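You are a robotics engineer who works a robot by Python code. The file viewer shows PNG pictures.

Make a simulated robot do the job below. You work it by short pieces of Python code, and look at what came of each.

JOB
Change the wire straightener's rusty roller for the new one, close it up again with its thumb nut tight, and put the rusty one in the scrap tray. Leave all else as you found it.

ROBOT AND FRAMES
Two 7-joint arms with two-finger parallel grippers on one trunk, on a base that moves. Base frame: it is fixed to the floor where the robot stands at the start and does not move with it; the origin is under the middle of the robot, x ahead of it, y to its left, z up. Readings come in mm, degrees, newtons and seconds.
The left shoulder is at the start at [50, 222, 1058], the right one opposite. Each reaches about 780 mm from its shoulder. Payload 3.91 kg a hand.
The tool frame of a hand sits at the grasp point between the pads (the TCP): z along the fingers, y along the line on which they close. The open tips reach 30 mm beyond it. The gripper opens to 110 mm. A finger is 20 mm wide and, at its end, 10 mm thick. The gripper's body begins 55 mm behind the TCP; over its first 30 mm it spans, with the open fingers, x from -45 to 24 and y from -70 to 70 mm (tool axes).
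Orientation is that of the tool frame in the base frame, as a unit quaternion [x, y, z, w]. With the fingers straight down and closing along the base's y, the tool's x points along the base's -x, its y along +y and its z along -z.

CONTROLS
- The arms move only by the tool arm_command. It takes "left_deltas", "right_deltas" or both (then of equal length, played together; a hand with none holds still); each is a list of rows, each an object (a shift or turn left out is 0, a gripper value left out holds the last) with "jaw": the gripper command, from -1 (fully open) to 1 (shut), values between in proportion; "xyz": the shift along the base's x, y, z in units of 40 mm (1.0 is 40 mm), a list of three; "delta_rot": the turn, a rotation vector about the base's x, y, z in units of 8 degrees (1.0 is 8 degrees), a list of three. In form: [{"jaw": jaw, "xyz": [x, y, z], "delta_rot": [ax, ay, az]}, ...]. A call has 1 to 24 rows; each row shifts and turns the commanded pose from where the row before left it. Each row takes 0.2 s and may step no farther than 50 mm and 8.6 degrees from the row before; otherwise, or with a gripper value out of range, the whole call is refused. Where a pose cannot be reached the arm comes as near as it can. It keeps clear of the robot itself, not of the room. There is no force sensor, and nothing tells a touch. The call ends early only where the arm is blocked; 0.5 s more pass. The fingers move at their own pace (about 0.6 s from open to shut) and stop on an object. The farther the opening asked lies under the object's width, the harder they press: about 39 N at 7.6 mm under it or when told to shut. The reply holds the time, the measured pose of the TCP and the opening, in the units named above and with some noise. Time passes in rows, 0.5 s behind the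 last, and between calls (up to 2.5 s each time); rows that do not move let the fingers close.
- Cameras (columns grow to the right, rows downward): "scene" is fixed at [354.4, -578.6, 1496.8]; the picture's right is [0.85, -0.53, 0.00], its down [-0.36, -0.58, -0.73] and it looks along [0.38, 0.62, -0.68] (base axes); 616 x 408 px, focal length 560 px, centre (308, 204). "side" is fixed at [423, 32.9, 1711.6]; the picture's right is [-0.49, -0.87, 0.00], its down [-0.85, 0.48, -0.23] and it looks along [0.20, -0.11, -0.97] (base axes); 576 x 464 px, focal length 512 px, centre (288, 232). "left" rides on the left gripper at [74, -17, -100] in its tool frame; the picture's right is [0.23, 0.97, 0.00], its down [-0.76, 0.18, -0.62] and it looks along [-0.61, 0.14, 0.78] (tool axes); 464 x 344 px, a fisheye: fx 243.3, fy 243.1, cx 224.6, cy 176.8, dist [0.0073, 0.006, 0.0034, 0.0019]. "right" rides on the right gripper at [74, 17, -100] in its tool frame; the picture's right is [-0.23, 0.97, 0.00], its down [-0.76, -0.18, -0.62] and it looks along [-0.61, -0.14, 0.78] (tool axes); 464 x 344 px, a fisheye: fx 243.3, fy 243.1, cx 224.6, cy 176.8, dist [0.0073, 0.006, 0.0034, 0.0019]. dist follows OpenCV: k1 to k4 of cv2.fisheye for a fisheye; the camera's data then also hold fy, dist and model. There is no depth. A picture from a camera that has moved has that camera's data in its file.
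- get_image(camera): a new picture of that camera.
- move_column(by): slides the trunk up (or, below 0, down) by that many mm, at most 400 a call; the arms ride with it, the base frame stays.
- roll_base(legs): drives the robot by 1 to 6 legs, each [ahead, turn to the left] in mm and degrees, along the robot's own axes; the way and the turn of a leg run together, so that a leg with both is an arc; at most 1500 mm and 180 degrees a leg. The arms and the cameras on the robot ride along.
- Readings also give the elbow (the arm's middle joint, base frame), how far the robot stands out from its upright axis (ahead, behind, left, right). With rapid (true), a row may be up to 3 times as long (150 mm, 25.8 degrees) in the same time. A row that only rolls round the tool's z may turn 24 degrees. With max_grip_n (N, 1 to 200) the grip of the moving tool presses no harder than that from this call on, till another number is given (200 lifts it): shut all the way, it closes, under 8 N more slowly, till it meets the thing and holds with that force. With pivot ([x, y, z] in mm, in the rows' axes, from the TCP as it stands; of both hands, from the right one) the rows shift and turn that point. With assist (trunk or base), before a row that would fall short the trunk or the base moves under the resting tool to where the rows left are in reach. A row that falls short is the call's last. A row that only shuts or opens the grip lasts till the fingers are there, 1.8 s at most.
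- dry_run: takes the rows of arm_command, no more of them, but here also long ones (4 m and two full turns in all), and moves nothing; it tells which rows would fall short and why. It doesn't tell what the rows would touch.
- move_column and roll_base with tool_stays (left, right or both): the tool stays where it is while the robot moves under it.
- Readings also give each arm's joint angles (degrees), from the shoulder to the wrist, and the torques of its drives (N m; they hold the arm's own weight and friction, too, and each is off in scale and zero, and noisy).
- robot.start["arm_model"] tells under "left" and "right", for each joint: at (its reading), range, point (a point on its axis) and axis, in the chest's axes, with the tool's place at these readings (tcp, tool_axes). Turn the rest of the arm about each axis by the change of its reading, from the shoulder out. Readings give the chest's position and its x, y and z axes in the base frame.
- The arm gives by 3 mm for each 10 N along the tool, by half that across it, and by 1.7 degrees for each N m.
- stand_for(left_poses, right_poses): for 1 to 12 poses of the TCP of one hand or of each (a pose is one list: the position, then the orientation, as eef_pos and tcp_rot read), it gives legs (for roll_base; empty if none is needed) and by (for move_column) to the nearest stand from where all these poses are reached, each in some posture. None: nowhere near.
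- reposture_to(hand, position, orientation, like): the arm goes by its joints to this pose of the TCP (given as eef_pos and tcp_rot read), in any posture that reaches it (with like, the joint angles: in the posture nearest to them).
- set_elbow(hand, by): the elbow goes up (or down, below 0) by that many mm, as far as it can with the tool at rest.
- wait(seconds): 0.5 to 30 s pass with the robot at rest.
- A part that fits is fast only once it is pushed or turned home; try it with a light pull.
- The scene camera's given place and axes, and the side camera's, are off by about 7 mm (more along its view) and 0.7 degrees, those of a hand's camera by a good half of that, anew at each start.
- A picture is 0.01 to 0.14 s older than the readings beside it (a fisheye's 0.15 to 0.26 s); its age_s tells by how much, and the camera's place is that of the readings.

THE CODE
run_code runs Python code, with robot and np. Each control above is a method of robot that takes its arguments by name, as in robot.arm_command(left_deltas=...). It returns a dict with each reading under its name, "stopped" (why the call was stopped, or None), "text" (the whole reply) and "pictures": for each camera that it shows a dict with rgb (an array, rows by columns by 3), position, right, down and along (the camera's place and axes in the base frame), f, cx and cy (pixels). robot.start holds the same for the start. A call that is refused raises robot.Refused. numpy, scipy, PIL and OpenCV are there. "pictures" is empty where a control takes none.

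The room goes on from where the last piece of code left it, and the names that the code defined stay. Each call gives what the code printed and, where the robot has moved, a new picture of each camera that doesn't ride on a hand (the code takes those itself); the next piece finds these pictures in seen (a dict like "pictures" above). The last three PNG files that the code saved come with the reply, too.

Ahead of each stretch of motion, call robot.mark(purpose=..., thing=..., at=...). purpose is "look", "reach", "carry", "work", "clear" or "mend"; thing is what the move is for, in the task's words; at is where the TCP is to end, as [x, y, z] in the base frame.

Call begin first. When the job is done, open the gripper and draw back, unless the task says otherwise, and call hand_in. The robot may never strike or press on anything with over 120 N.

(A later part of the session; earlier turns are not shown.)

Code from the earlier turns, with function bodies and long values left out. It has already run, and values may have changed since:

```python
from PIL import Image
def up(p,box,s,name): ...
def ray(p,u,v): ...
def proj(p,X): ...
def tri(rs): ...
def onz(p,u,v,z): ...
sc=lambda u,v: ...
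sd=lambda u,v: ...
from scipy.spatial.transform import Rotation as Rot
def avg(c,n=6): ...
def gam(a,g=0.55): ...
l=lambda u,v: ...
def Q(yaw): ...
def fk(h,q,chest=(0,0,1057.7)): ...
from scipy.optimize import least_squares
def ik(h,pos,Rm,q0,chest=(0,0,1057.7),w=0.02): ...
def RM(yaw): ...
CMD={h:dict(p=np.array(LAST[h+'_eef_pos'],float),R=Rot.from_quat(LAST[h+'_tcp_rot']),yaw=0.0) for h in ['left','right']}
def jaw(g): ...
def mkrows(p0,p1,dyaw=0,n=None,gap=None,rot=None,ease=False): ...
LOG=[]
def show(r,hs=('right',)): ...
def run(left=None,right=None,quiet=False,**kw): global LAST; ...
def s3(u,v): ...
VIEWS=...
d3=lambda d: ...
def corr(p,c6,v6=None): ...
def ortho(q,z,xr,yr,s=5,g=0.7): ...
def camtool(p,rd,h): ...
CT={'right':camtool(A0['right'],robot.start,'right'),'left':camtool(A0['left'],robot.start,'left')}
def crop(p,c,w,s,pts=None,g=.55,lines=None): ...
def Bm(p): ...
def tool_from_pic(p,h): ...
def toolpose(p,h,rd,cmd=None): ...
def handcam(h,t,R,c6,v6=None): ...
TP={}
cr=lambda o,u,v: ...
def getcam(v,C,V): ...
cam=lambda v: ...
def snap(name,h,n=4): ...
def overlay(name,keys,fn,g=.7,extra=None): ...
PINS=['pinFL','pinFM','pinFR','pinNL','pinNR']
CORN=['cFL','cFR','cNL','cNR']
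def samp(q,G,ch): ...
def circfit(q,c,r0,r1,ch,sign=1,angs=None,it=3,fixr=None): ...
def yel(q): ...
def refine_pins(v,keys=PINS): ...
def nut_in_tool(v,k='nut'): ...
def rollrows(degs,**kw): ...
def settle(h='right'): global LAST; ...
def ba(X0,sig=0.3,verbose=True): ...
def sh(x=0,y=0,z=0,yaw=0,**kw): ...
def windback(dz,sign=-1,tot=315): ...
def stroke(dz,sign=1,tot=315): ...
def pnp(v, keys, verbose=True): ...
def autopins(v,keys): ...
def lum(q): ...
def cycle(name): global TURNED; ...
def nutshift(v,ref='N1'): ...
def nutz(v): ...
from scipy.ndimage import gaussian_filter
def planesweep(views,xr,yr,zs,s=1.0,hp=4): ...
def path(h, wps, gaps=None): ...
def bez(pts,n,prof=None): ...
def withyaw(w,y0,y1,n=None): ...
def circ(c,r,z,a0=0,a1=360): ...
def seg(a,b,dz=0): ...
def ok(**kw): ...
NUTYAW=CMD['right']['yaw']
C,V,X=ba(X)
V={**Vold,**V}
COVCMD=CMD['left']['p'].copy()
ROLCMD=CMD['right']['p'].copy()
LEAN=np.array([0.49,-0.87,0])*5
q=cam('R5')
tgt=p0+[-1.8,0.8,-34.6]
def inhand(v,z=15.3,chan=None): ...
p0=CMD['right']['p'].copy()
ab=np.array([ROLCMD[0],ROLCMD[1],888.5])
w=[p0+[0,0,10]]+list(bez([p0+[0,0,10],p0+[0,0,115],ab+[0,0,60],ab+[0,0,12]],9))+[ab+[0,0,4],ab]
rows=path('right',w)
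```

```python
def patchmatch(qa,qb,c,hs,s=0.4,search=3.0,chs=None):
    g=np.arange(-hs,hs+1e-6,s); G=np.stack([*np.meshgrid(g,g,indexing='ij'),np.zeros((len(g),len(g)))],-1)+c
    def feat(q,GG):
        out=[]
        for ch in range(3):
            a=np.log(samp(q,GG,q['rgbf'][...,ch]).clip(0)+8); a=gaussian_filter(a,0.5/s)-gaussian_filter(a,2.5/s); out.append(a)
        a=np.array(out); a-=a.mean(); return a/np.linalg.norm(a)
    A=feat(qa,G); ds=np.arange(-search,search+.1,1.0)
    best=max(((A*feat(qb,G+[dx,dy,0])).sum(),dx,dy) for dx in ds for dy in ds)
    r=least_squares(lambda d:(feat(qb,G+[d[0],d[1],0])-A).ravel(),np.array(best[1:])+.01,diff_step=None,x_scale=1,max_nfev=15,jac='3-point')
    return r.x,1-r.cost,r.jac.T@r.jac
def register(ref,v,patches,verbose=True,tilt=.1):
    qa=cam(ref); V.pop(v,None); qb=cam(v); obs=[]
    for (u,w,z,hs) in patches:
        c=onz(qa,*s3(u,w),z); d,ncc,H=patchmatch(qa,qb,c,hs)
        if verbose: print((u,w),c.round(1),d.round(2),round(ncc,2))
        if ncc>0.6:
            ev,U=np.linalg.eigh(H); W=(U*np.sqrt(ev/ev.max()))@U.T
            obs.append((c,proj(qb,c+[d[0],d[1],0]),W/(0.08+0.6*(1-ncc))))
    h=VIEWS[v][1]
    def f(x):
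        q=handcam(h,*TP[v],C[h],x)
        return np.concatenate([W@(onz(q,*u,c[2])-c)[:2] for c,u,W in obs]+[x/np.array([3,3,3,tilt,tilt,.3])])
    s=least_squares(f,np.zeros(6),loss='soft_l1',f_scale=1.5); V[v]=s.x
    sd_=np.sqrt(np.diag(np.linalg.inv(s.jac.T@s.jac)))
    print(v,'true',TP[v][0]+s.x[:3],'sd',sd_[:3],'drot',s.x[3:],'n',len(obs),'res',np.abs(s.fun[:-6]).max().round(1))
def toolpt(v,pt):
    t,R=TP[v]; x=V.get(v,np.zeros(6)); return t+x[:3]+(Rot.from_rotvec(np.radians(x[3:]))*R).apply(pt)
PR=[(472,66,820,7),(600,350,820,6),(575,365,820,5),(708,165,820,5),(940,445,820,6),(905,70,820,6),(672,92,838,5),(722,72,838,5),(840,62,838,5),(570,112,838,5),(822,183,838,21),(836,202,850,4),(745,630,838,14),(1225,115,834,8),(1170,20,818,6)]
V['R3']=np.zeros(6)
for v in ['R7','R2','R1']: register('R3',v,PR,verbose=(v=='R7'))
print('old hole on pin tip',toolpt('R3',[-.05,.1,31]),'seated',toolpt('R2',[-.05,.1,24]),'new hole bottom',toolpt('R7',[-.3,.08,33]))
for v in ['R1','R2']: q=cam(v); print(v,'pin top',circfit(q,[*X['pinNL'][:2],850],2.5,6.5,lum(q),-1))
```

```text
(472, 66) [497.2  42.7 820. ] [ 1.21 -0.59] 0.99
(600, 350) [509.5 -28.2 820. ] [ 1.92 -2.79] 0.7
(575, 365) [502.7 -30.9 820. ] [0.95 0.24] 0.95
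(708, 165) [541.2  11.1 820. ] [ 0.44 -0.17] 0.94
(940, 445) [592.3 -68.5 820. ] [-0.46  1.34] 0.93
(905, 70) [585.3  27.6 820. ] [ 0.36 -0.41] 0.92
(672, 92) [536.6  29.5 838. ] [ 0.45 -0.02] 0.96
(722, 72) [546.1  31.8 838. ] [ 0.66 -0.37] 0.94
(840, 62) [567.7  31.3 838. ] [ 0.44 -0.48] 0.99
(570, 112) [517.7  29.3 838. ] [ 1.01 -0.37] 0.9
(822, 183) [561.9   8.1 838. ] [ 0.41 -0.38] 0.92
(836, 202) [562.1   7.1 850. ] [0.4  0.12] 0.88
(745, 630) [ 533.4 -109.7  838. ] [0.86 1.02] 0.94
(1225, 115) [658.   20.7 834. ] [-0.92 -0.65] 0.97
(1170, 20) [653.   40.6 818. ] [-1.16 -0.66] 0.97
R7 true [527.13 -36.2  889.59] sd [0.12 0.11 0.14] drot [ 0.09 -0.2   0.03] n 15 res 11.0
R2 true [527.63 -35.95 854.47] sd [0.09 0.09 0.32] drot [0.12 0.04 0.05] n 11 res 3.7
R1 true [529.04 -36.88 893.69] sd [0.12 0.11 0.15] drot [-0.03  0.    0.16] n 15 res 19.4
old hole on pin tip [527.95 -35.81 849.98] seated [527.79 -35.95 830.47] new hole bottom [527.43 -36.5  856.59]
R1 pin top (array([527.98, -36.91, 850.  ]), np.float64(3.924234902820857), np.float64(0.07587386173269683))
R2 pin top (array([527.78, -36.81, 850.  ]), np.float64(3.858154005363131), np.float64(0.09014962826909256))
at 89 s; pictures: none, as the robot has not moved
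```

```python
PR=[p_ for p_ in PR if p_[:2]!=(600,350)]
register('R3','R7',PR,verbose=False); d=toolpt('R3',[-.05,.1,31])-toolpt('R7',[-.3,.08,33]); print(d)
d=np.clip(d,-1,1)
r=run(right=[sh(d[0],d[1],-3),sh(z=-2.5),sh(z=-2.5),sh(z=-2.5),sh(z=-2.5)]); settle()
p=snap('R8','right'); overlay('R8',PINS,'a.png',g=.7); print(inhand('R8')[0]); register('R3','R8',PR,verbose=False)
```

```text
R7 true [527.16 -36.22 889.61] sd [0.12 0.11 0.14] drot [ 0.09 -0.18  0.04] n 14 res 3.1
[ 0.5   0.7  -6.63]
right t 90.4 pos [528.2, -35.5, 876.0] cmd [528.2 -34.9 875.5] yaw/ry/rx [-86.44  -0.01  -0.32] cyaw -86.3 gap 37.6
   q [85.8, 22.1, -83.8, 105.1, -92.6, 95.7, -11.0] tau [11.78, -1.14, 6.61, -0.39, -0.35, -0.59, -0.03] chest [139.6, -0.7, 1056.3] stopped None
right t 90.9 pos [528.2, -35.5, 875.5] cmd [528.2 -34.9 875.5] yaw/ry/rx [-86.44  -0.01  -0.32] cyaw -86.3 gap 37.6
   q [85.8, 22.1, -83.8, 105.1, -92.7, 95.7, -11.0] tau [11.76, -0.78, 6.79, -0.31, -0.27, -0.6, -0.01] chest [139.6, -0.7, 1056.3] stopped None
R8 pic tool [530.27 -36.28 873.15] [-86.48  -0.05  -0.27] avg [528.89 -35.56 874.72]
pinFL [839. 216.]; pinFM [876. 560.]; pinFR [883. 749.]; pinNL [680. 446.]; pinNR [746. 693.]; (array([-0.31,  0.08, 15.3 ]), np.float64(5.182787248195417), np.float64(0.06721282239210735))
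R8 true [528.32 -35.46 875.65] sd [0.08 0.08 0.11] drot [ 0.08 -0.13  0.11] n 14 res 1.7
at 91 s; pictures: scene, side, a.png
```

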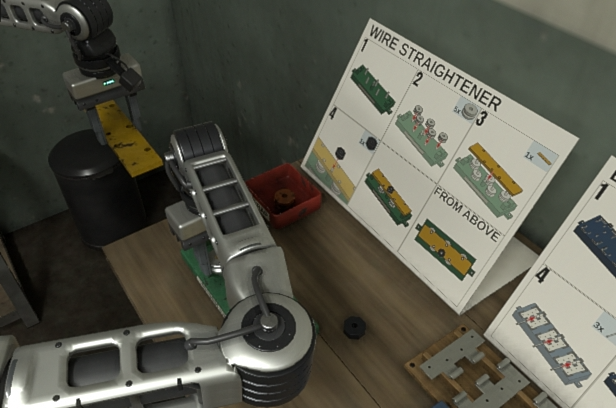

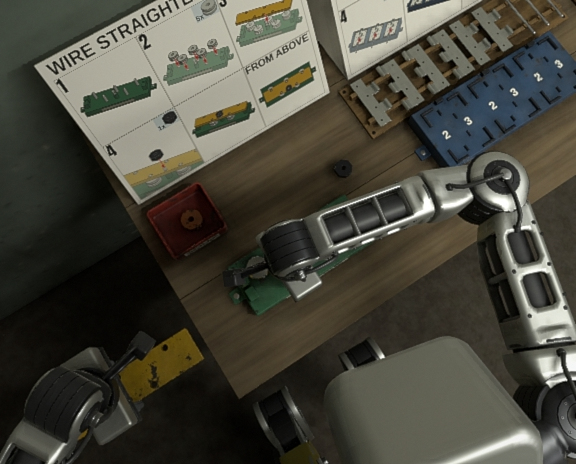

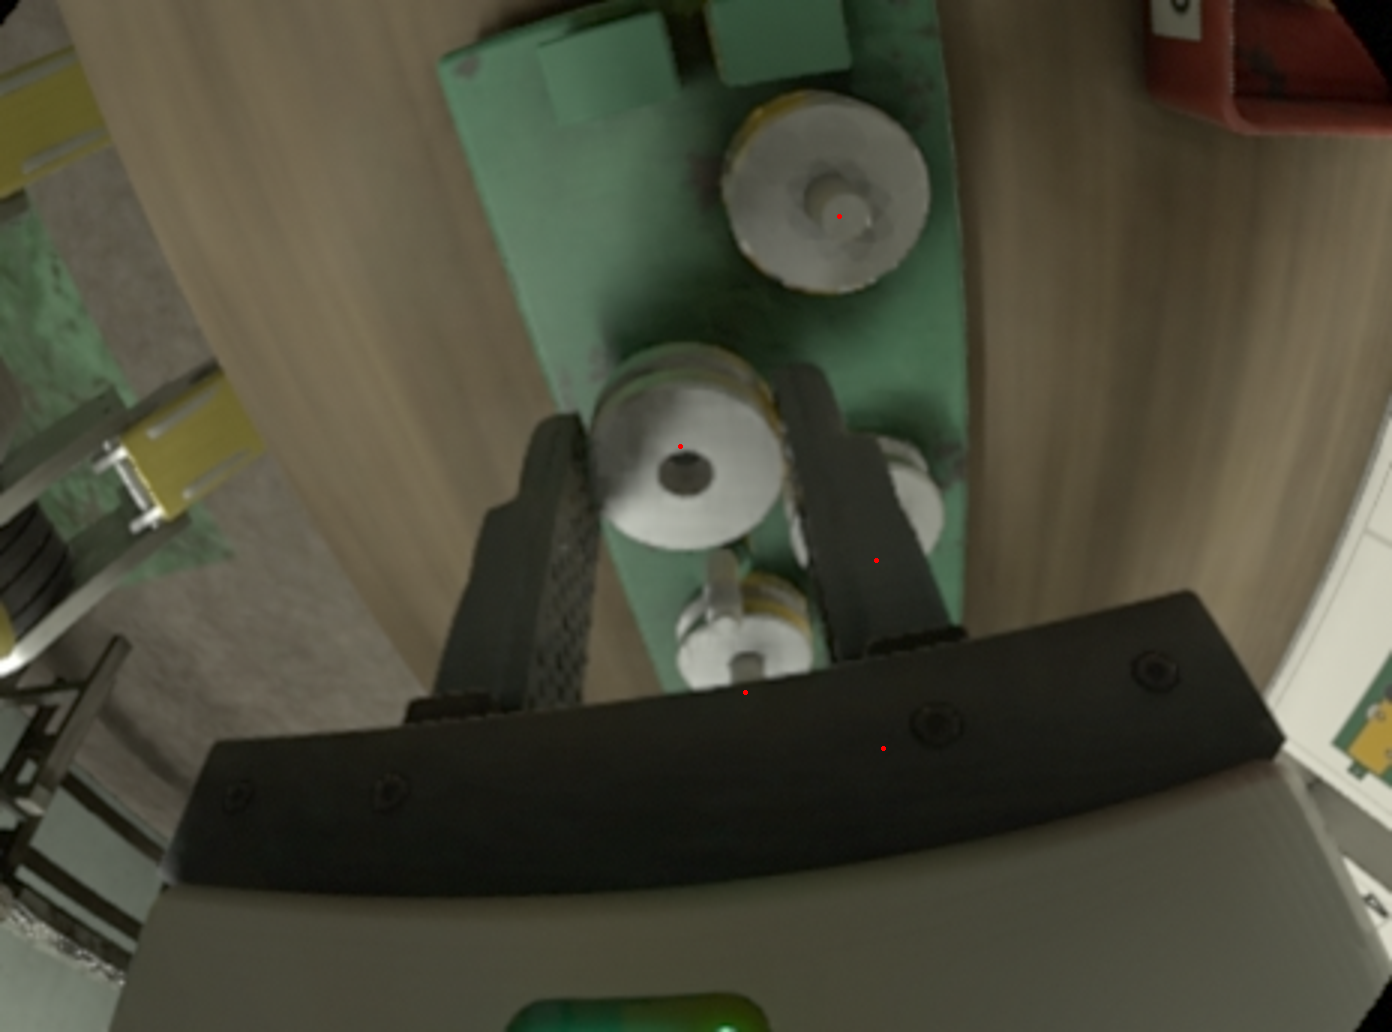

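```python
r=run(right=[sh(-.2,-.5,-7),sh(z=-8),sh(z=-5),sh(z=-2.7)]); settle()
p=snap('R9','right'); overlay('R9',PINS,'a.png',g=.7); register('R2','R9',[(430,75,820,7),(715,185,820,5),(985,510,820,6),(950,80,820,6),(680,105,838,5),(738,88,838,5),(882,70,838,5),(552,135,838,5),(852,215,838,21),(686,510,850,3.5),(655,597,820,4)],verbose=False)
print(toolpt('R2',[0,0,0]))
```

```text
right t 91.8 pos [528.5, -35.6, 854.0] cmd [528.  -35.4 852.8] yaw/ry/rx [-86.51  -0.17  -0.16] cyaw -86.3 gap 37.6
   q [83.6, 22.5, -85.5, 105.4, -95.4, 93.6, -11.1] tau [10.13, -0.39, 4.97, -0.37, -0.15, -0.14, -0.04] chest [139.5, -0.5, 1056.4] stopped None
right t 92.3 pos [528.5, -35.6, 854.0] cmd [528.  -35.4 852.8] yaw/ry/rx [-86.51  -0.17  -0.16] cyaw -86.3 gap 37.6
   q [83.6, 22.5, -85.5, 105.4, -95.4, 93.6, -11.1] tau [10.6, 0.23, 5.38, 0.27, -0.11, -0.21, 0.03] chest [139.5, -0.6, 1056.4] stopped None
R9 pic tool [527.89 -36.97 852.99] [-86.49  -0.19  -0.1 ] avg [528.13 -35.99 853.26]
pinFL [874. 250.]; pinFM [901. 626.]; pinFR [899. 807.]; pinNL [685. 510.]; pinNR [754. 758.]; R9 true [527.85 -35.77 854.05] sd [0.06 0.05 0.11] drot [ 0.08 -0.04  0.1 ] n 11 res 1.1
[527.63 -35.95 854.47]
at 92 s; pictures: scene, side, a.png
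```

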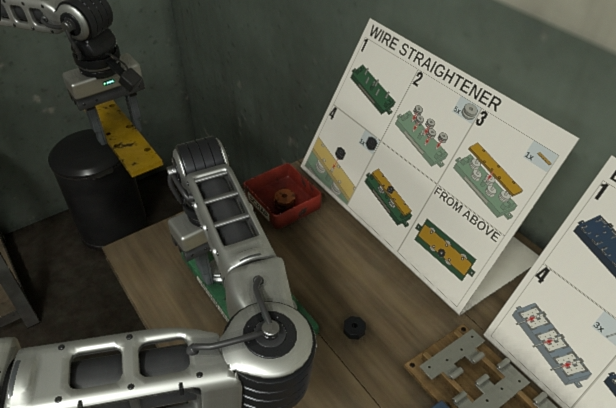

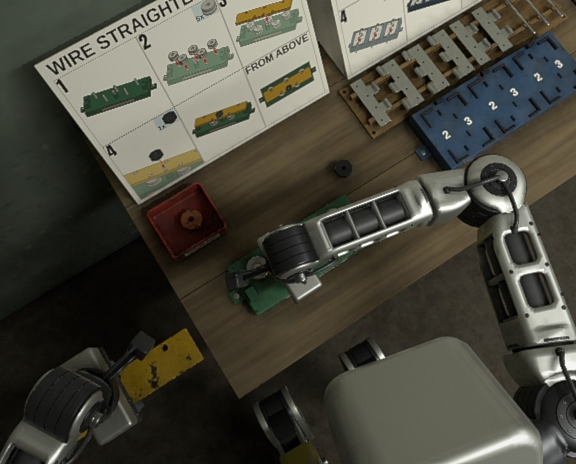

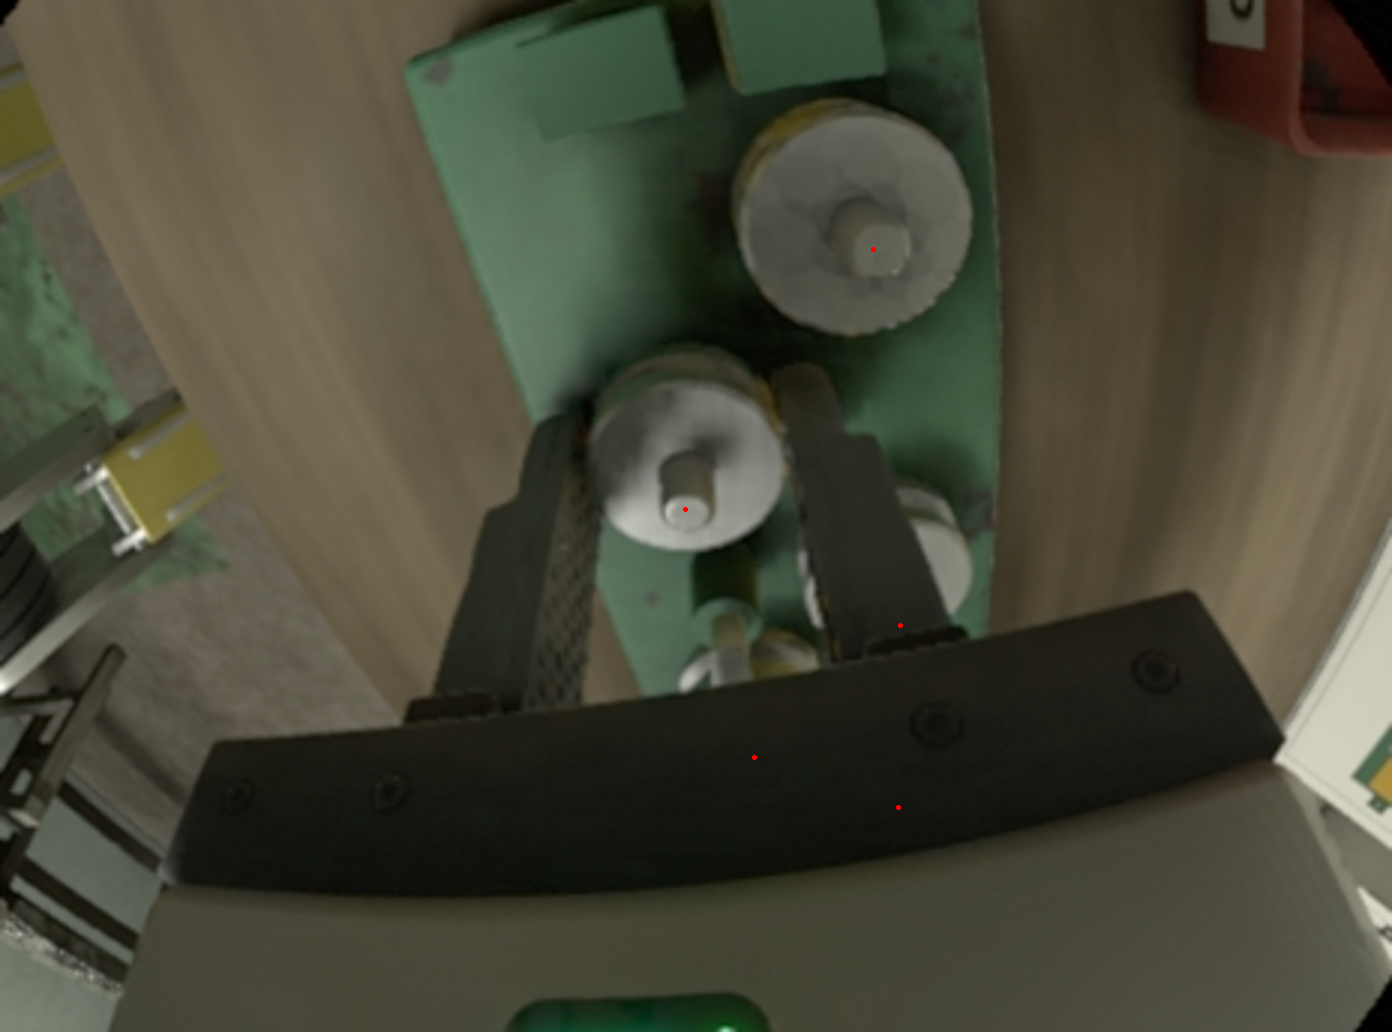

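```python
robot.mark(purpose="clear",thing="new roller",at=[528,-35.4,900])
r=run(right=[{'jaw':jaw(50)},sh(z=14),sh(z=33)])
p=snap('R10','right'); overlay('R10',PINS,'a.png',g=.7)
pl=CMD['left']['p'].copy(); pr=CMD['right']['p'].copy()
ab=COVCMD+[0,0,27]
wl=[pl]*3+list(bez([pl,[510,150,945],ab+[0,10,55],ab+[0,0,8]],13))+[ab]
wr=withyaw(list(bez([pr,pr+[0,-15,35],[600,-220,940],[645,-300,905]],12)),CMD['right']['yaw'],NUTYAW); wr+=[wr[-1]]*5
L=path('left',wl); R=path('right',wr); ok(left=L,right=R)
robot.mark(purpose="carry",thing="wire straightener's cover",at=COVCMD.round(1).tolist())
r=run(left=L,right=R); settle('left')
p=snap('L4','left',6); overlay('L4',PINS,'b.png',g=.7)
p=snap('R11','right',6); overlay('R11',PINS+CORN,'c.png',g=.7)
```

```text
right t 93.6 pos [526.2, -35.4, 899.0] cmd [528.  -35.4 899.8] yaw/ry/rx [-86.51  -0.25  -0.07] cyaw -86.3 gap 50.1
   q [88.0, 22.0, -81.7, 105.3, -90.1, 97.8, -10.5] tau [11.59, -0.07, 5.95, -0.56, -0.02, 0.04, -0.05] chest [139.8, -0.5, 1056.3] stopped None
R10 pic tool [527.2  -36.4  898.24] [-86.47  -0.13  -0.05] avg [527.13 -35.73 899.01]
pinFL [822. 185.]; pinFM [862. 497.]; pinFR [875. 688.]; pinNL [686. 388.]; pinNR [745. 627.]; left t 97.4 pos [549.4, -75.9, 896.4] cmd [548.6 -74.5 897. ] yaw/ry/rx [93.73  0.01  0.16] cyaw 93.8 gap 52.9
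   q [105.0, -0.3, -102.6, 82.3, -73.1, 80.0, -6.7] tau [12.96, 2.48, 5.93, -2.47, -0.02, -0.09, 0.0] chest [139.3, 0.5, 1059.3] stopped None
right t 97.4 pos [646.0, -301.4, 905.3] cmd [ 645. -300.  905.] yaw/ry/rx [ 7.68  0.   -0.  ] cyaw 7.5 gap 50.1
   q [86.8, 49.8, -78.1, 83.1, -93.2, 99.1, -154.8] tau [12.15, 0.3, 5.91, 0.09, -0.01, 0.05, 0.01] chest [139.3, 0.5, 1059.3] stopped None
left t 97.9 pos [549.4, -75.7, 896.5] cmd [548.6 -74.5 897. ] yaw/ry/rx [93.73  0.17  0.16] cyaw 93.8 gap 52.9
   q [105.0, -0.2, -102.6, 82.3, -73.1, 80.1, -6.8] tau [13.4, 2.41, 6.01, -2.33, -0.02, -0.1, 0.05] chest [139.3, 0.6, 1059.3] stopped None
L4 pic tool [548.3  -75.67 897.74] [93.77  0.16  0.06] avg [548.78 -75.29 897.08]
pinFL [563. 608.]; pinFM [610. 357.]; pinFR [695.  -9.]; pinNL [724. 525.]; pinNR [825. 227.]; R11 pic tool [ 647.38 -301.68  905.56] [ 7.59 -0.05 -0.01] avg [ 646.13 -300.99  905.29]
pinFL [1584.  151.]; pinFM [1459.  122.]; pinFR [1271.   88.]; pinNL [1552.   18.]; pinNR [1390.  -36.]; cFL [1624.  185.]; cFR [1138.  108.]; cNL [1667.   37.]; cNR [1136. -125.];
at 98 s; pictures: scene, side, a.png, b.png, c.png
```

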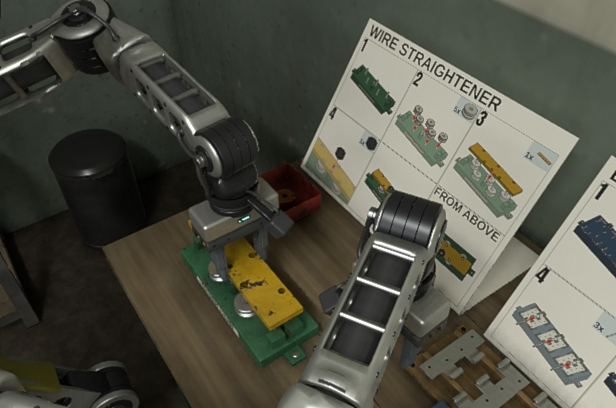

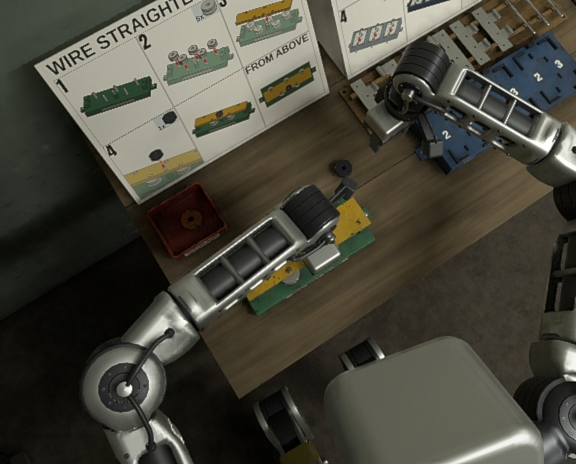

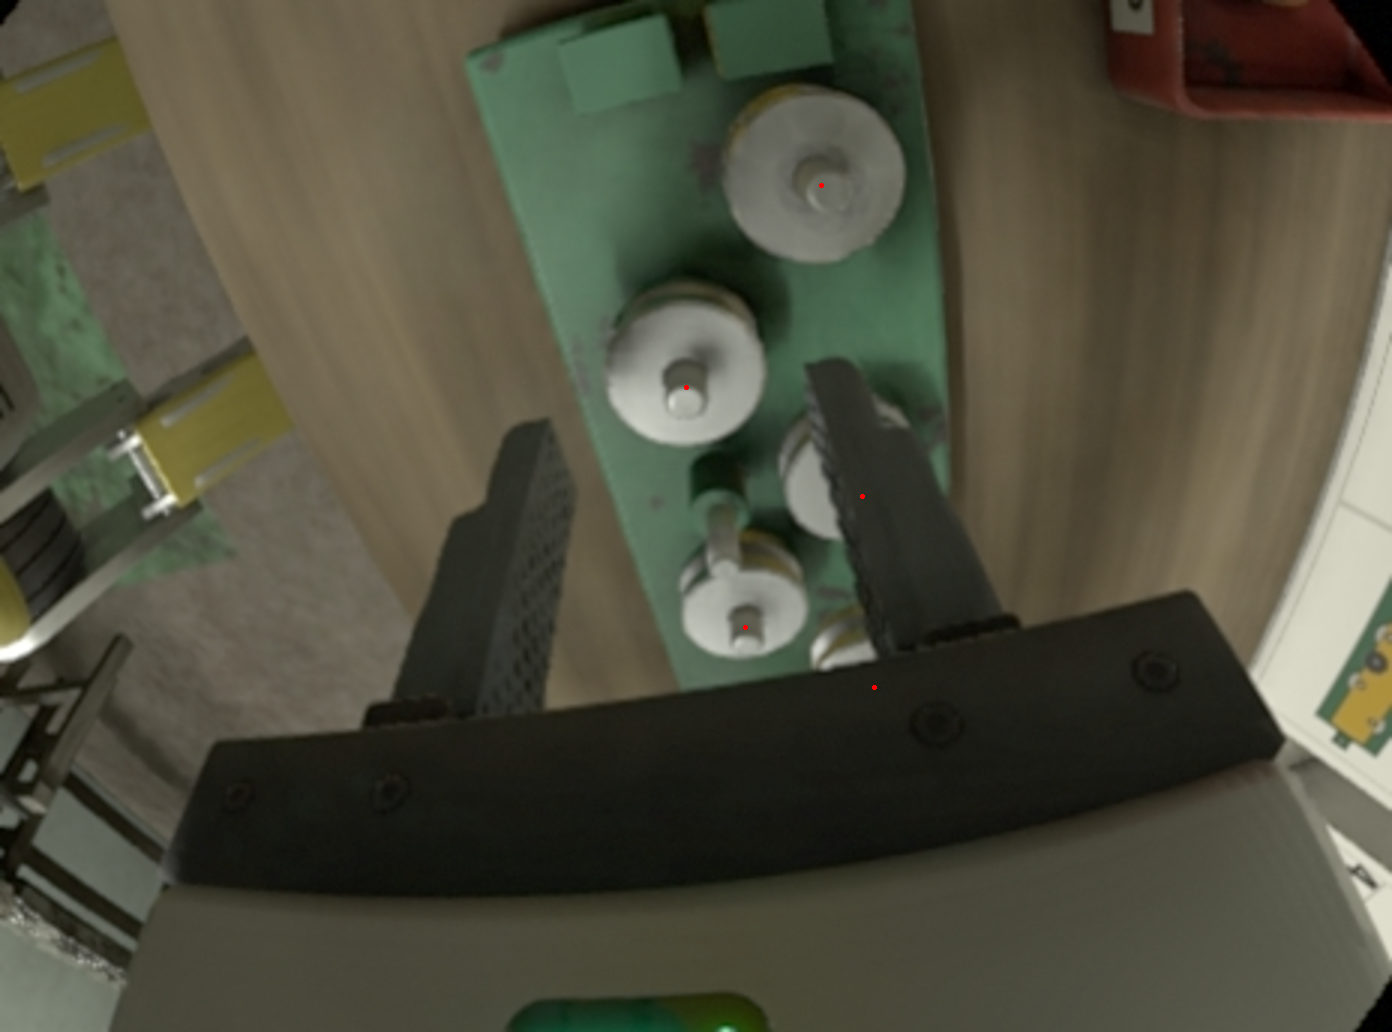

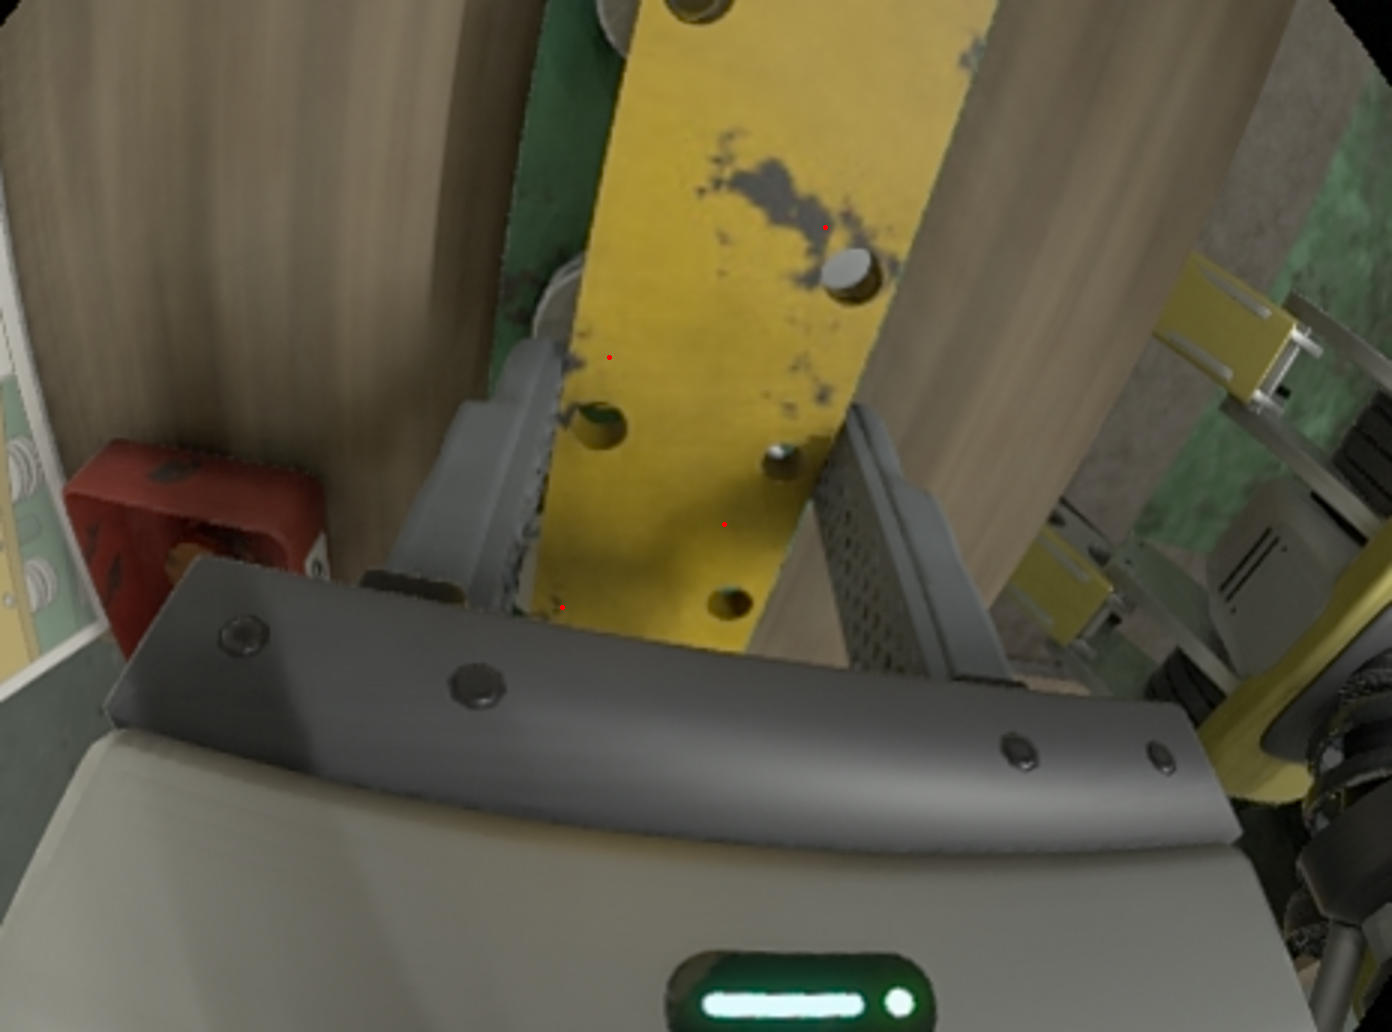

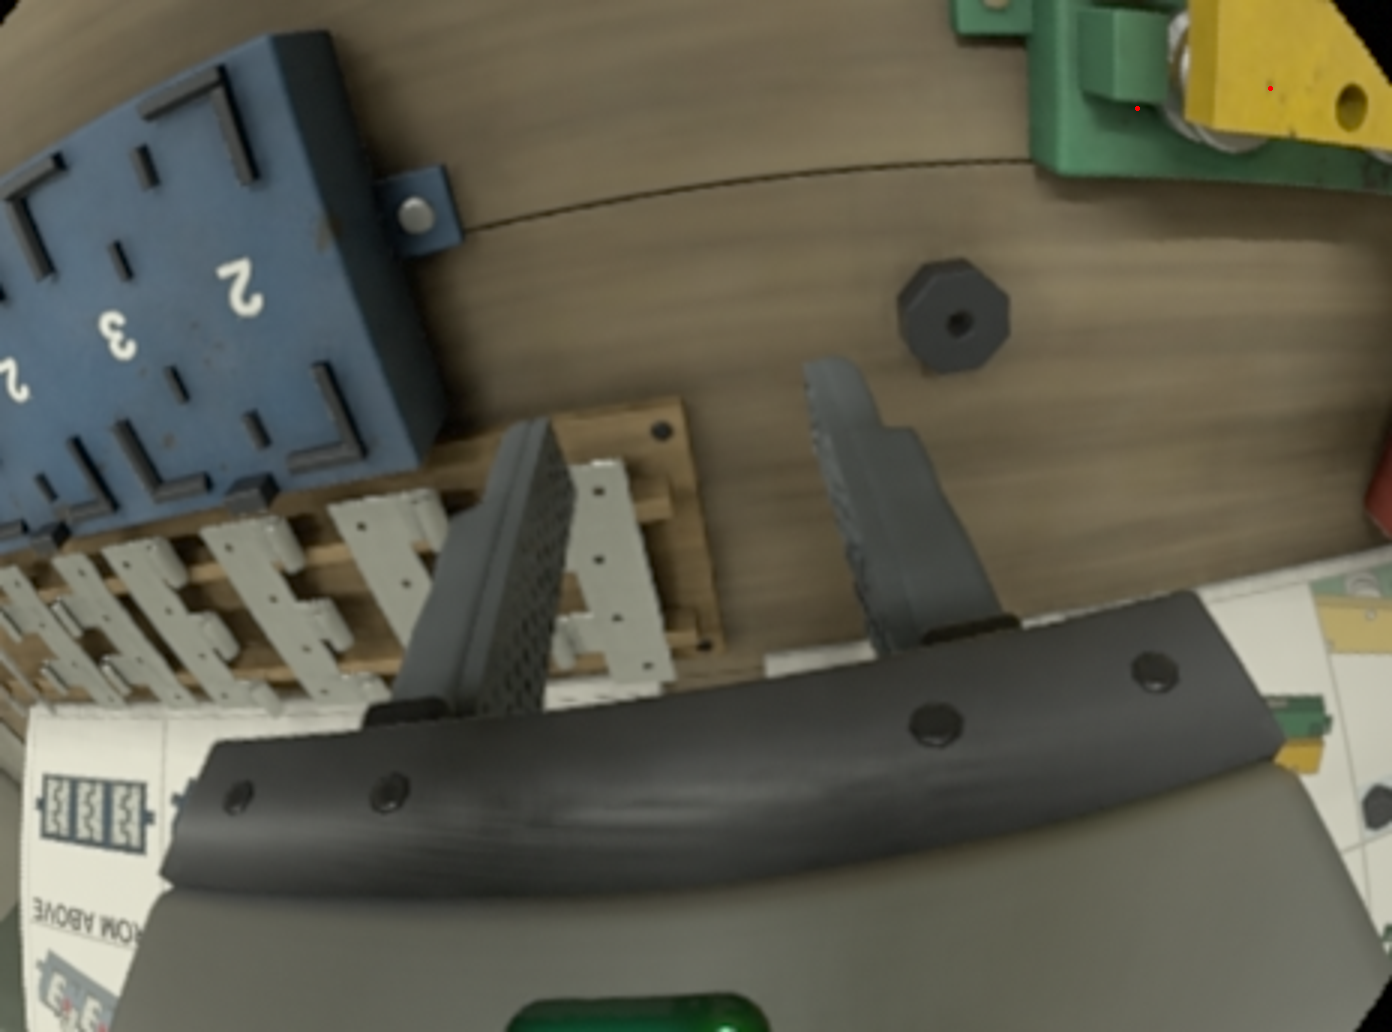

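```python
PL2=[(40,540,834,7),(135,520,818,6),(495,340,820,6),(515,130,820,7),(600,35,838,6),(330,150,798,25),(250,380,798,20),(1150,150,798,22),(1080,400,798,18),(1215,350,798,8),(55,665,801,8),(5,630,830,5)]
V.pop('L3',None); register('L2','L3',PL2+[(134,183,815.7,8),(143,178,815.7,20)]); 
print('---'); register('L2','L4',PL2); a=toolpt('L4',[0,0,28])
PL3=[(82,492,834,7),(180,470,818,6),(310,490,828,7),(528,295,820,6),(545,100,820,7),(620,25,838,6),(380,150,798,22),(250,330,798,20),(1100,150,798,22),(1020,380,798,18),(1170,300,798,8),(1030,540,798,8),(90,615,801,8),(30,465,830,7),(42,585,830,7),(562,290,838,4)]
print('---'); register('L3','L4',PL3); b=toolpt('L4',[0,0,28])
print('seated',toolpt('L2',[0,0,28]),'L3',toolpt('L3',[0,0,28]),'L4',a,b)
def ang(v):
    t,R=TP[v]; return ((Rot.from_rotvec(np.radians(V[v][3:]))*R)*Rot.from_quat([0,1,0,0]).inv()).as_euler('zyx',degrees=True)
print([ang(v) for v in ['L2','L3','L4']])
for v in ['L2','L3','L4']:
    q=corr(CT['left'],C['left']); q['rgbf']=VIEWS[v][0]['rgbf']; qa=dict(q); qa['rgbf']=VIEWS['L2'][0]['rgbf']
    print(v,[patchmatch(qa,q,onz(q,*s3(*u),21.),6,search=1)[0] for u in [(760,185),(810,385),(972,55)]])
```

```text
(40, 540) [738.9  20.9 834. ] [3.06 1.34] 0.47
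(135, 520) [707.  16. 818.] [-0.09  2.04] 0.93
(495, 340) [594.5 -72.2 820. ] [-1.07  1.97] 0.44
(515, 130) [ 599.4 -119.6  820. ] [-0.28 -2.54] 0.84
(600, 35) [ 586.2 -142.7  838. ] [ 1.55 -1.92] 0.76
(330, 150) [ 647.9 -102.8  798. ] [-0.87  0.86] 0.41
(250, 380) [669.1 -32.5 798. ] [-0.98  1.1 ] 0.75
(1150, 150) [ 455.2 -167.3  798. ] [-1.04  0.95] 0.94
(1080, 400) [436. -95. 798.] [-1.14  1.21] 0.93
(1215, 350) [ 399.2 -128.   798. ] [-1.83  2.69] 0.84
(55, 665) [805.1 153.1 801. ] [-4.27 -2.66] 0.97
(5, 630) [789.   89.3 830. ] [-0.03 -0.63] 0.78
(134, 183) [694.5 -93.3 815.7] [-0.82  1.16] 0.99
(143, 178) [691.6 -94.8 815.7] [-0.54  1.34] 0.92
L3 true [550.17 -76.84 897.24] sd [0.23 0.19 0.11] drot [ 0.   -0.16  0.04] n 11 res 7.0
---
(40, 540) [738.9  20.9 834. ] [2.9  2.18] 0.56
(135, 520) [707.  16. 818.] [0.66 2.06] 0.94
(495, 340) [594.5 -72.2 820. ] [-3.39 -6.11] 0.6
(515, 130) [ 599.4 -119.6  820. ] [ 0.81 -4.03] 0.85
(600, 35) [ 586.2 -142.7  838. ] [ 0.91 -0.16] 0.93
(330, 150) [ 647.9 -102.8  798. ] [0.6  0.62] 0.38
(250, 380) [669.1 -32.5 798. ] [0.39 1.14] 0.73
(1150, 150) [ 455.2 -167.3  798. ] [-0.52  0.42] 0.92
(1080, 400) [436. -95. 798.] [-0.59  1.  ] 0.93
(1215, 350) [ 399.2 -128.   798. ] [-1.51  2.69] 0.84
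(55, 665) [805.1 153.1 801. ] [-2.41 -2.54] 0.97
(5, 630) [789.   89.3 830. ] [ 1.71 -0.47] 0.76
L4 true [548.46 -76.31 896.  ] sd [0.18 0.24 0.18] drot [ 0.08 -0.07  0.  ] n 10 res 11.7
---
(82, 492) [741.7  22.9 834. ] [0.34 1.27] 0.96
(180, 470) [706.   15.5 818. ] [0.14 1.26] 0.96
(310, 490) [649.4   1.2 828. ] [-0.48  1.38] 0.82
(528, 295) [593.2 -73.3 820. ] [0.61 1.14] 0.91
(545, 100) [ 600.1 -123.3  820. ] [0.32 2.84] 0.96
(620, 25) [ 586.6 -145.   838. ] [-1.32  3.  ] 0.87
(380, 150) [645.9 -98.  798. ] [-2.65  1.93] 0.93
(250, 330) [685.3 -32.9 798. ] [0.72 1.15] 0.87
(1100, 150) [ 453.4 -162.6  798. ] [-0.67  0.98] 0.94
(1020, 380) [441.1 -85.3 798. ] [-0.6   1.45] 0.93
(1170, 300) [ 403.1 -132.4  798. ] [-1.05  2.18] 0.94
(1030, 540) [398.9 -28.1 798. ] [-0.92  1.76] 0.98
(90, 615) [796.3 141.9 801. ] [0.93 0.87] 0.98
(30, 465) [770.9  21.2 830. ] [0.68 0.59] 0.94
(42, 585) [788.5  89.8 830. ] [0.88 1.08] 0.96
(562, 290) [583.8 -83.9 838. ] [0.58 1.5 ] 0.93
L4 true [548.41 -76.36 896.19] sd [0.13 0.12 0.08] drot [ 0.02 -0.13  0.08] n 16 res 24.0
seated [549.15 -76.82 841.65] L3 [550.19 -76.8  869.24] L4 [548.42 -76.23 868.  ] [548.41 -76.32 868.19]
[array([93.76,  0.07,  0.08]), array([93.84, -0.03,  0.08]), array([93.85,  0.01,  0.09])]
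L2 [array([ 0., -0.]), array([-0., -0.]), array([0., 0.])]
L3 [array([ 0., -0.]), array([ 0.  , -0.01]), array([-0.05,  0.05])]
L4 [array([-0.02,  0.01]), array([ 0.02, -0.02]), array([-0.09, -0.01])]
at 98 s; pictures: none, as the robot has not moved
```

```python
r=run(left=[sh(0.75,-0.3,-3.5,yaw=-0.05)]); settle('left')
p=snap('L5','left',6)
PL4=[(80,492,834,7),(175,470,818,6),(305,490,828,7),(520,297,820,6),(535,100,820,7),(610,25,838,6),(200,250,798,22),(250,360,798,18),(1100,150,798,22),(1020,380,798,18),(1170,300,798,8),(1030,540,798,8),(85,615,801,8),(25,465,830,7),(38,585,830,7),(553,290,838,4)]
register('L4','L5',PL4); print(toolpt('L5',[0,0,28]),ang('L5'),'seated',toolpt('L2',[0,0,28]),ang('L2'))
overlay('L5',PINS,'a.png',g=.7)
```

```text
left t 98.6 pos [548.9, -74.9, 894.5] cmd [549.4 -74.8 893.5] yaw/ry/rx [93.73  0.17  0.16] cyaw 93.8 gap 52.9
   q [104.7, -0.1, -102.8, 82.3, -73.4, 79.8, -6.8] tau [12.97, 1.84, 5.95, -2.7, -0.1, -0.04, 0.0] chest [139.3, 0.6, 1059.3] stopped None
left t 99.1 pos [549.2, -74.8, 894.3] cmd [549.4 -74.8 893.5] yaw/ry/rx [93.73  0.17  0.16] cyaw 93.8 gap 52.9
   q [104.7, -0.1, -102.8, 82.3, -73.4, 79.8, -6.9] tau [13.04, 1.63, 5.86, -1.79, -0.04, -0.08, 0.01] chest [139.3, 0.6, 1059.3] stopped None
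L5 pic tool [549.67 -73.49 893.78] [93.9   0.13  0.02] avg [549.42 -74.36 893.86]
(80, 492) [739.7  22.5 834. ] [0.04 1.18] 0.94
(175, 470) [705.6  15.5 818. ] [0.09 0.99] 0.94
(305, 490) [648.8   1.3 828. ] [-0.3   1.23] 0.8
(520, 297) [593.2 -72.2 820. ] [-0.21  1.31] 0.96
(535, 100) [ 600.4 -122.5  820. ] [-0.17  0.11] 0.98
(610, 25) [ 586.7 -144.   838. ] [0.49 0.  ] 0.96
(200, 250) [702.1 -57.9 798. ] [0.09 1.09] 0.92
(250, 360) [683.  -21.9 798. ] [0.06 0.55] 0.87
(1100, 150) [ 452.2 -162.   798. ] [-1.1   0.81] 0.94
(1020, 380) [439.9 -85.1 798. ] [-1.08  1.28] 0.93
(1170, 300) [ 402.1 -132.   798. ] [-1.24  1.04] 0.95
(1030, 540) [397.8 -28.2 798. ] [-1.15  1.94] 0.98
(85, 615) [796.9 142.1 801. ] [0.45 1.36] 0.98
(25, 465) [770.6  21.2 830. ] [0.04 0.94] 0.98
(38, 585) [788.   89.6 830. ] [0.22 0.88] 0.99
(553, 290) [584.  -83.3 838. ] [0.05 1.97] 0.98
L5 true [549.51 -75.32 893.13] sd [0.08 0.1  0.06] drot [ 0.   -0.12  0.06] n 16 res 3.5
[549.51 -75.29 865.13] [93.85  0.02  0.06] seated [549.15 -76.82 841.65] [93.76  0.07  0.08]
pinFL [564. 618.]; pinFM [612. 366.]; pinFR [701.  -8.]; pinNL [728. 535.]; pinNR [833. 234.];
at 99 s; pictures: scene, side, a.png
```

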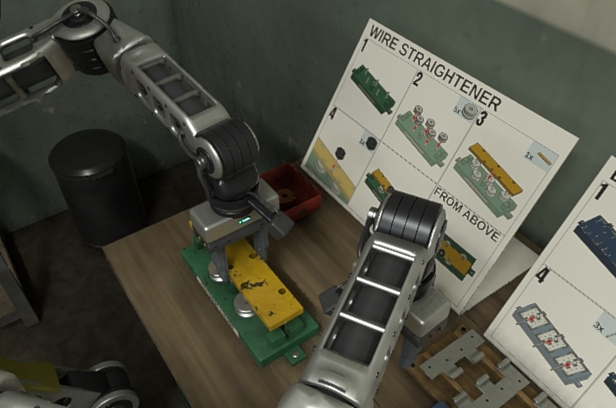

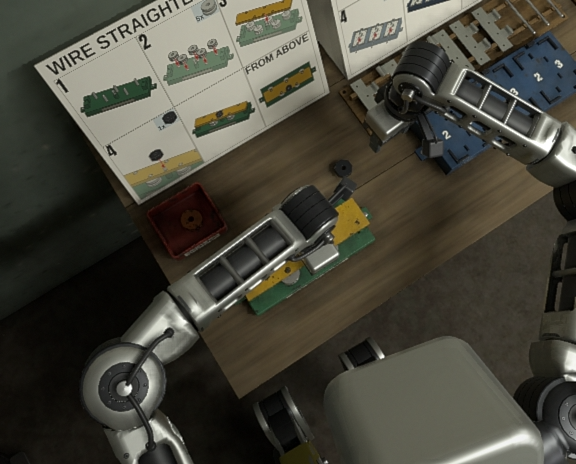

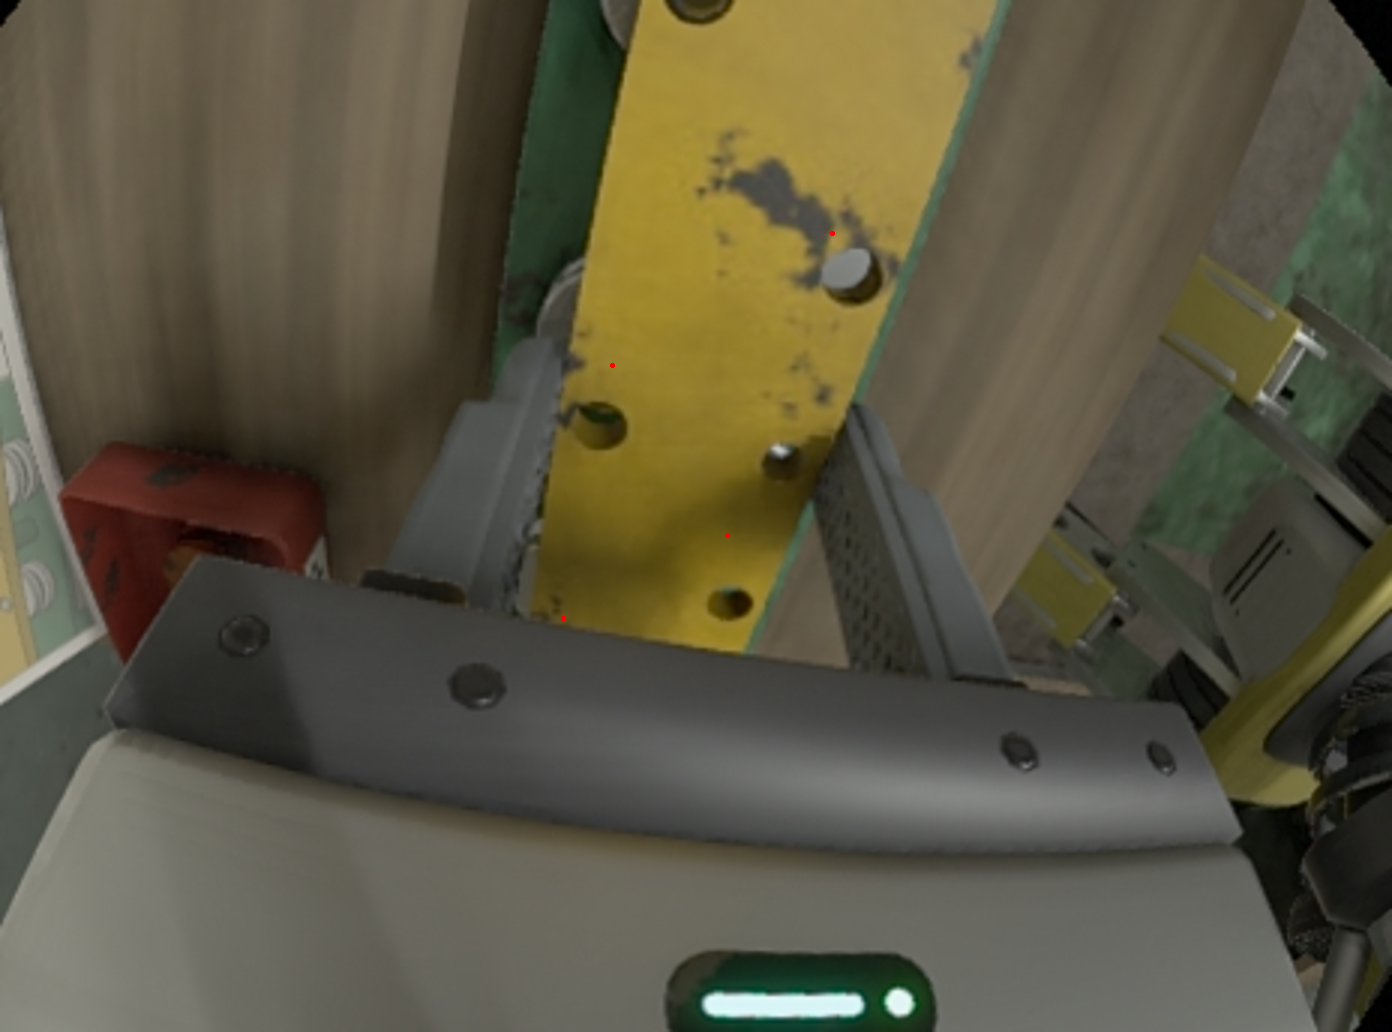

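```python
r=run(left=[sh(-0.3,-1.5,-1.0)]); settle('left')
p=snap('L6','left',6)
register('L4','L6',PL4,verbose=False); print(toolpt('L6',[0,0,28]),ang('L6'),'seated',toolpt('L2',[0,0,28]),ang('L2'))
for v in ['L2','L3','L4','L5','L6']: pass
print([fk('left',L['left_joint angles'],(139.3,0.3,1059.2))[0] for L in LOG[-3:]])
Image.fromarray(np.hstack([crop(VIEWS[v][0],(232,12),22,10) for v in ['L2','L3','L6']])).save('a.png')
```

```text
left t 99.7 pos [549.2, -77.6, 892.1] cmd [549.1 -76.3 892.5] yaw/ry/rx [93.73  0.17  0.16] cyaw 93.8 gap 52.9
   q [104.6, -0.6, -102.8, 81.8, -73.4, 79.7, -6.8] tau [13.31, 1.9, 6.22, -1.59, 0.01, -0.14, 0.04] chest [139.3, 0.6, 1059.3] stopped None
left t 100.2 pos [548.9, -77.8, 892.4] cmd [549.1 -76.3 892.5] yaw/ry/rx [93.73  0.17  0.16] cyaw 93.8 gap 52.9
   q [104.6, -0.6, -102.8, 81.9, -73.4, 79.8, -6.7] tau [13.31, 2.27, 5.93, -2.08, 0.01, -0.21, 0.02] chest [139.3, 0.6, 1059.3] stopped None
L6 pic tool [548.44 -77.7  892.91] [93.77  0.14  0.05] avg [548.81 -77.27 892.6 ]
L6 true [548.9  -77.78 892.42] sd [0.08 0.15 0.07] drot [ 0.06 -0.04  0.02] n 16 res 4.2
[548.85 -77.71 864.42] [93.77  0.1   0.13] seated [549.15 -76.82 841.65] [93.76  0.07  0.08]
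[array([548.51, -74.48, 897.2 ]), array([550.01, -73.01, 894.58]), array([550.  , -75.94, 894.03])]
at 100 s; pictures: scene, side, a.png
```

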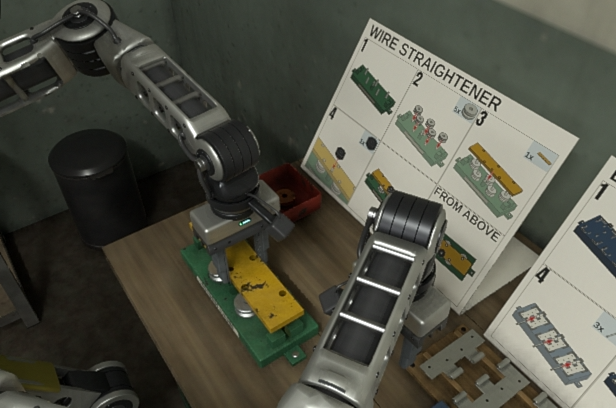

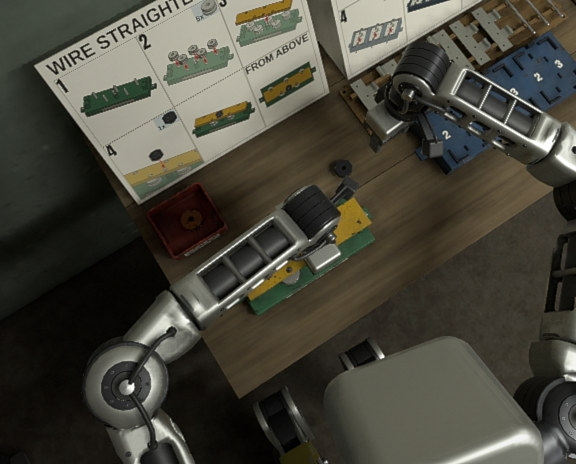

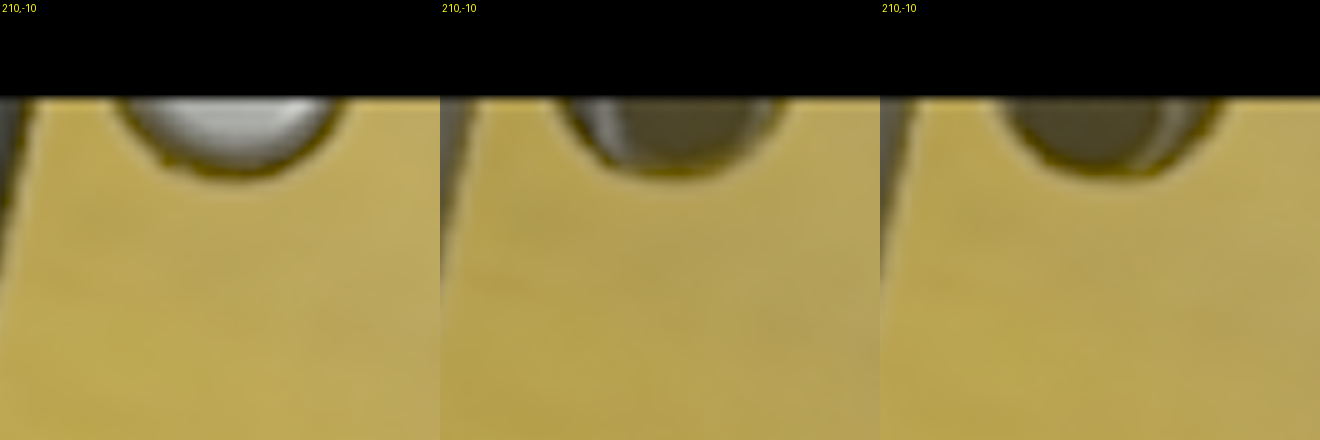

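```python
r=run(left=[sh(0.2,0.6,-2),sh(z=-2),sh(z=-2),sh(z=-2)]); settle('left')
p=snap('L7','left',4)
register('L4','L7',PL4,verbose=False); print(toolpt('L7',[0,0,28]),ang('L7'),'seated',toolpt('L2',[0,0,28]),ang('L2'))
def slip(v):
    q=corr(CT['left'],C['left']); q['rgbf']=VIEWS[v][0]['rgbf']; qa=dict(q); qa['rgbf']=VIEWS['L2'][0]['rgbf']
    print(v,'slip',[patchmatch(qa,q,onz(q,*s3(*u),21.),6,search=2)[0] for u in [(760,185),(810,385),(972,55)]])
slip('L7'); overlay('L7',PINS,'a.png',g=.7)
```

```text
left t 101.2 pos [549.4, -76.0, 884.4] cmd [549.3 -75.7 884.5] yaw/ry/rx [93.73  0.17  0.16] cyaw 93.8 gap 52.9
   q [103.8, -0.6, -103.5, 82.0, -74.1, 79.0, -6.8] tau [12.75, 1.57, 5.89, -2.52, -0.04, -0.11, -0.01] chest [139.3, 0.6, 1059.3] stopped None
left t 101.7 pos [549.4, -76.1, 884.5] cmd [549.3 -75.7 884.5] yaw/ry/rx [93.73  0.17  0.16] cyaw 93.8 gap 52.9
   q [103.8, -0.6, -103.4, 82.0, -74.1, 79.0, -6.8] tau [13.54, 1.75, 6.03, -2.4, -0.16, -0.13, 0.01] chest [139.3, 0.6, 1059.3] stopped None
L7 pic tool [549.6  -75.76 885.89] [93.78  0.15  0.18] avg [549.43 -75.85 884.96]
L7 true [549.89 -76.18 884.06] sd [0.1  0.16 0.08] drot [-0.01 -0.08 -0.05] n 16 res 6.5
[549.86 -76.13 856.06] [93.71  0.07  0.1 ] seated [549.15 -76.82 841.65] [93.76  0.07  0.08]
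L7 slip [array([-0.01, -0.01]), array([ 0.03, -0.03]), array([-0.08, -0.23])]
pinFL [561. 644.]; pinFM [610. 389.]; pinFR [702.  -6.]; pinNL [730. 561.]; pinNR [842. 251.];
at 102 s; pictures: scene, side, a.png
```

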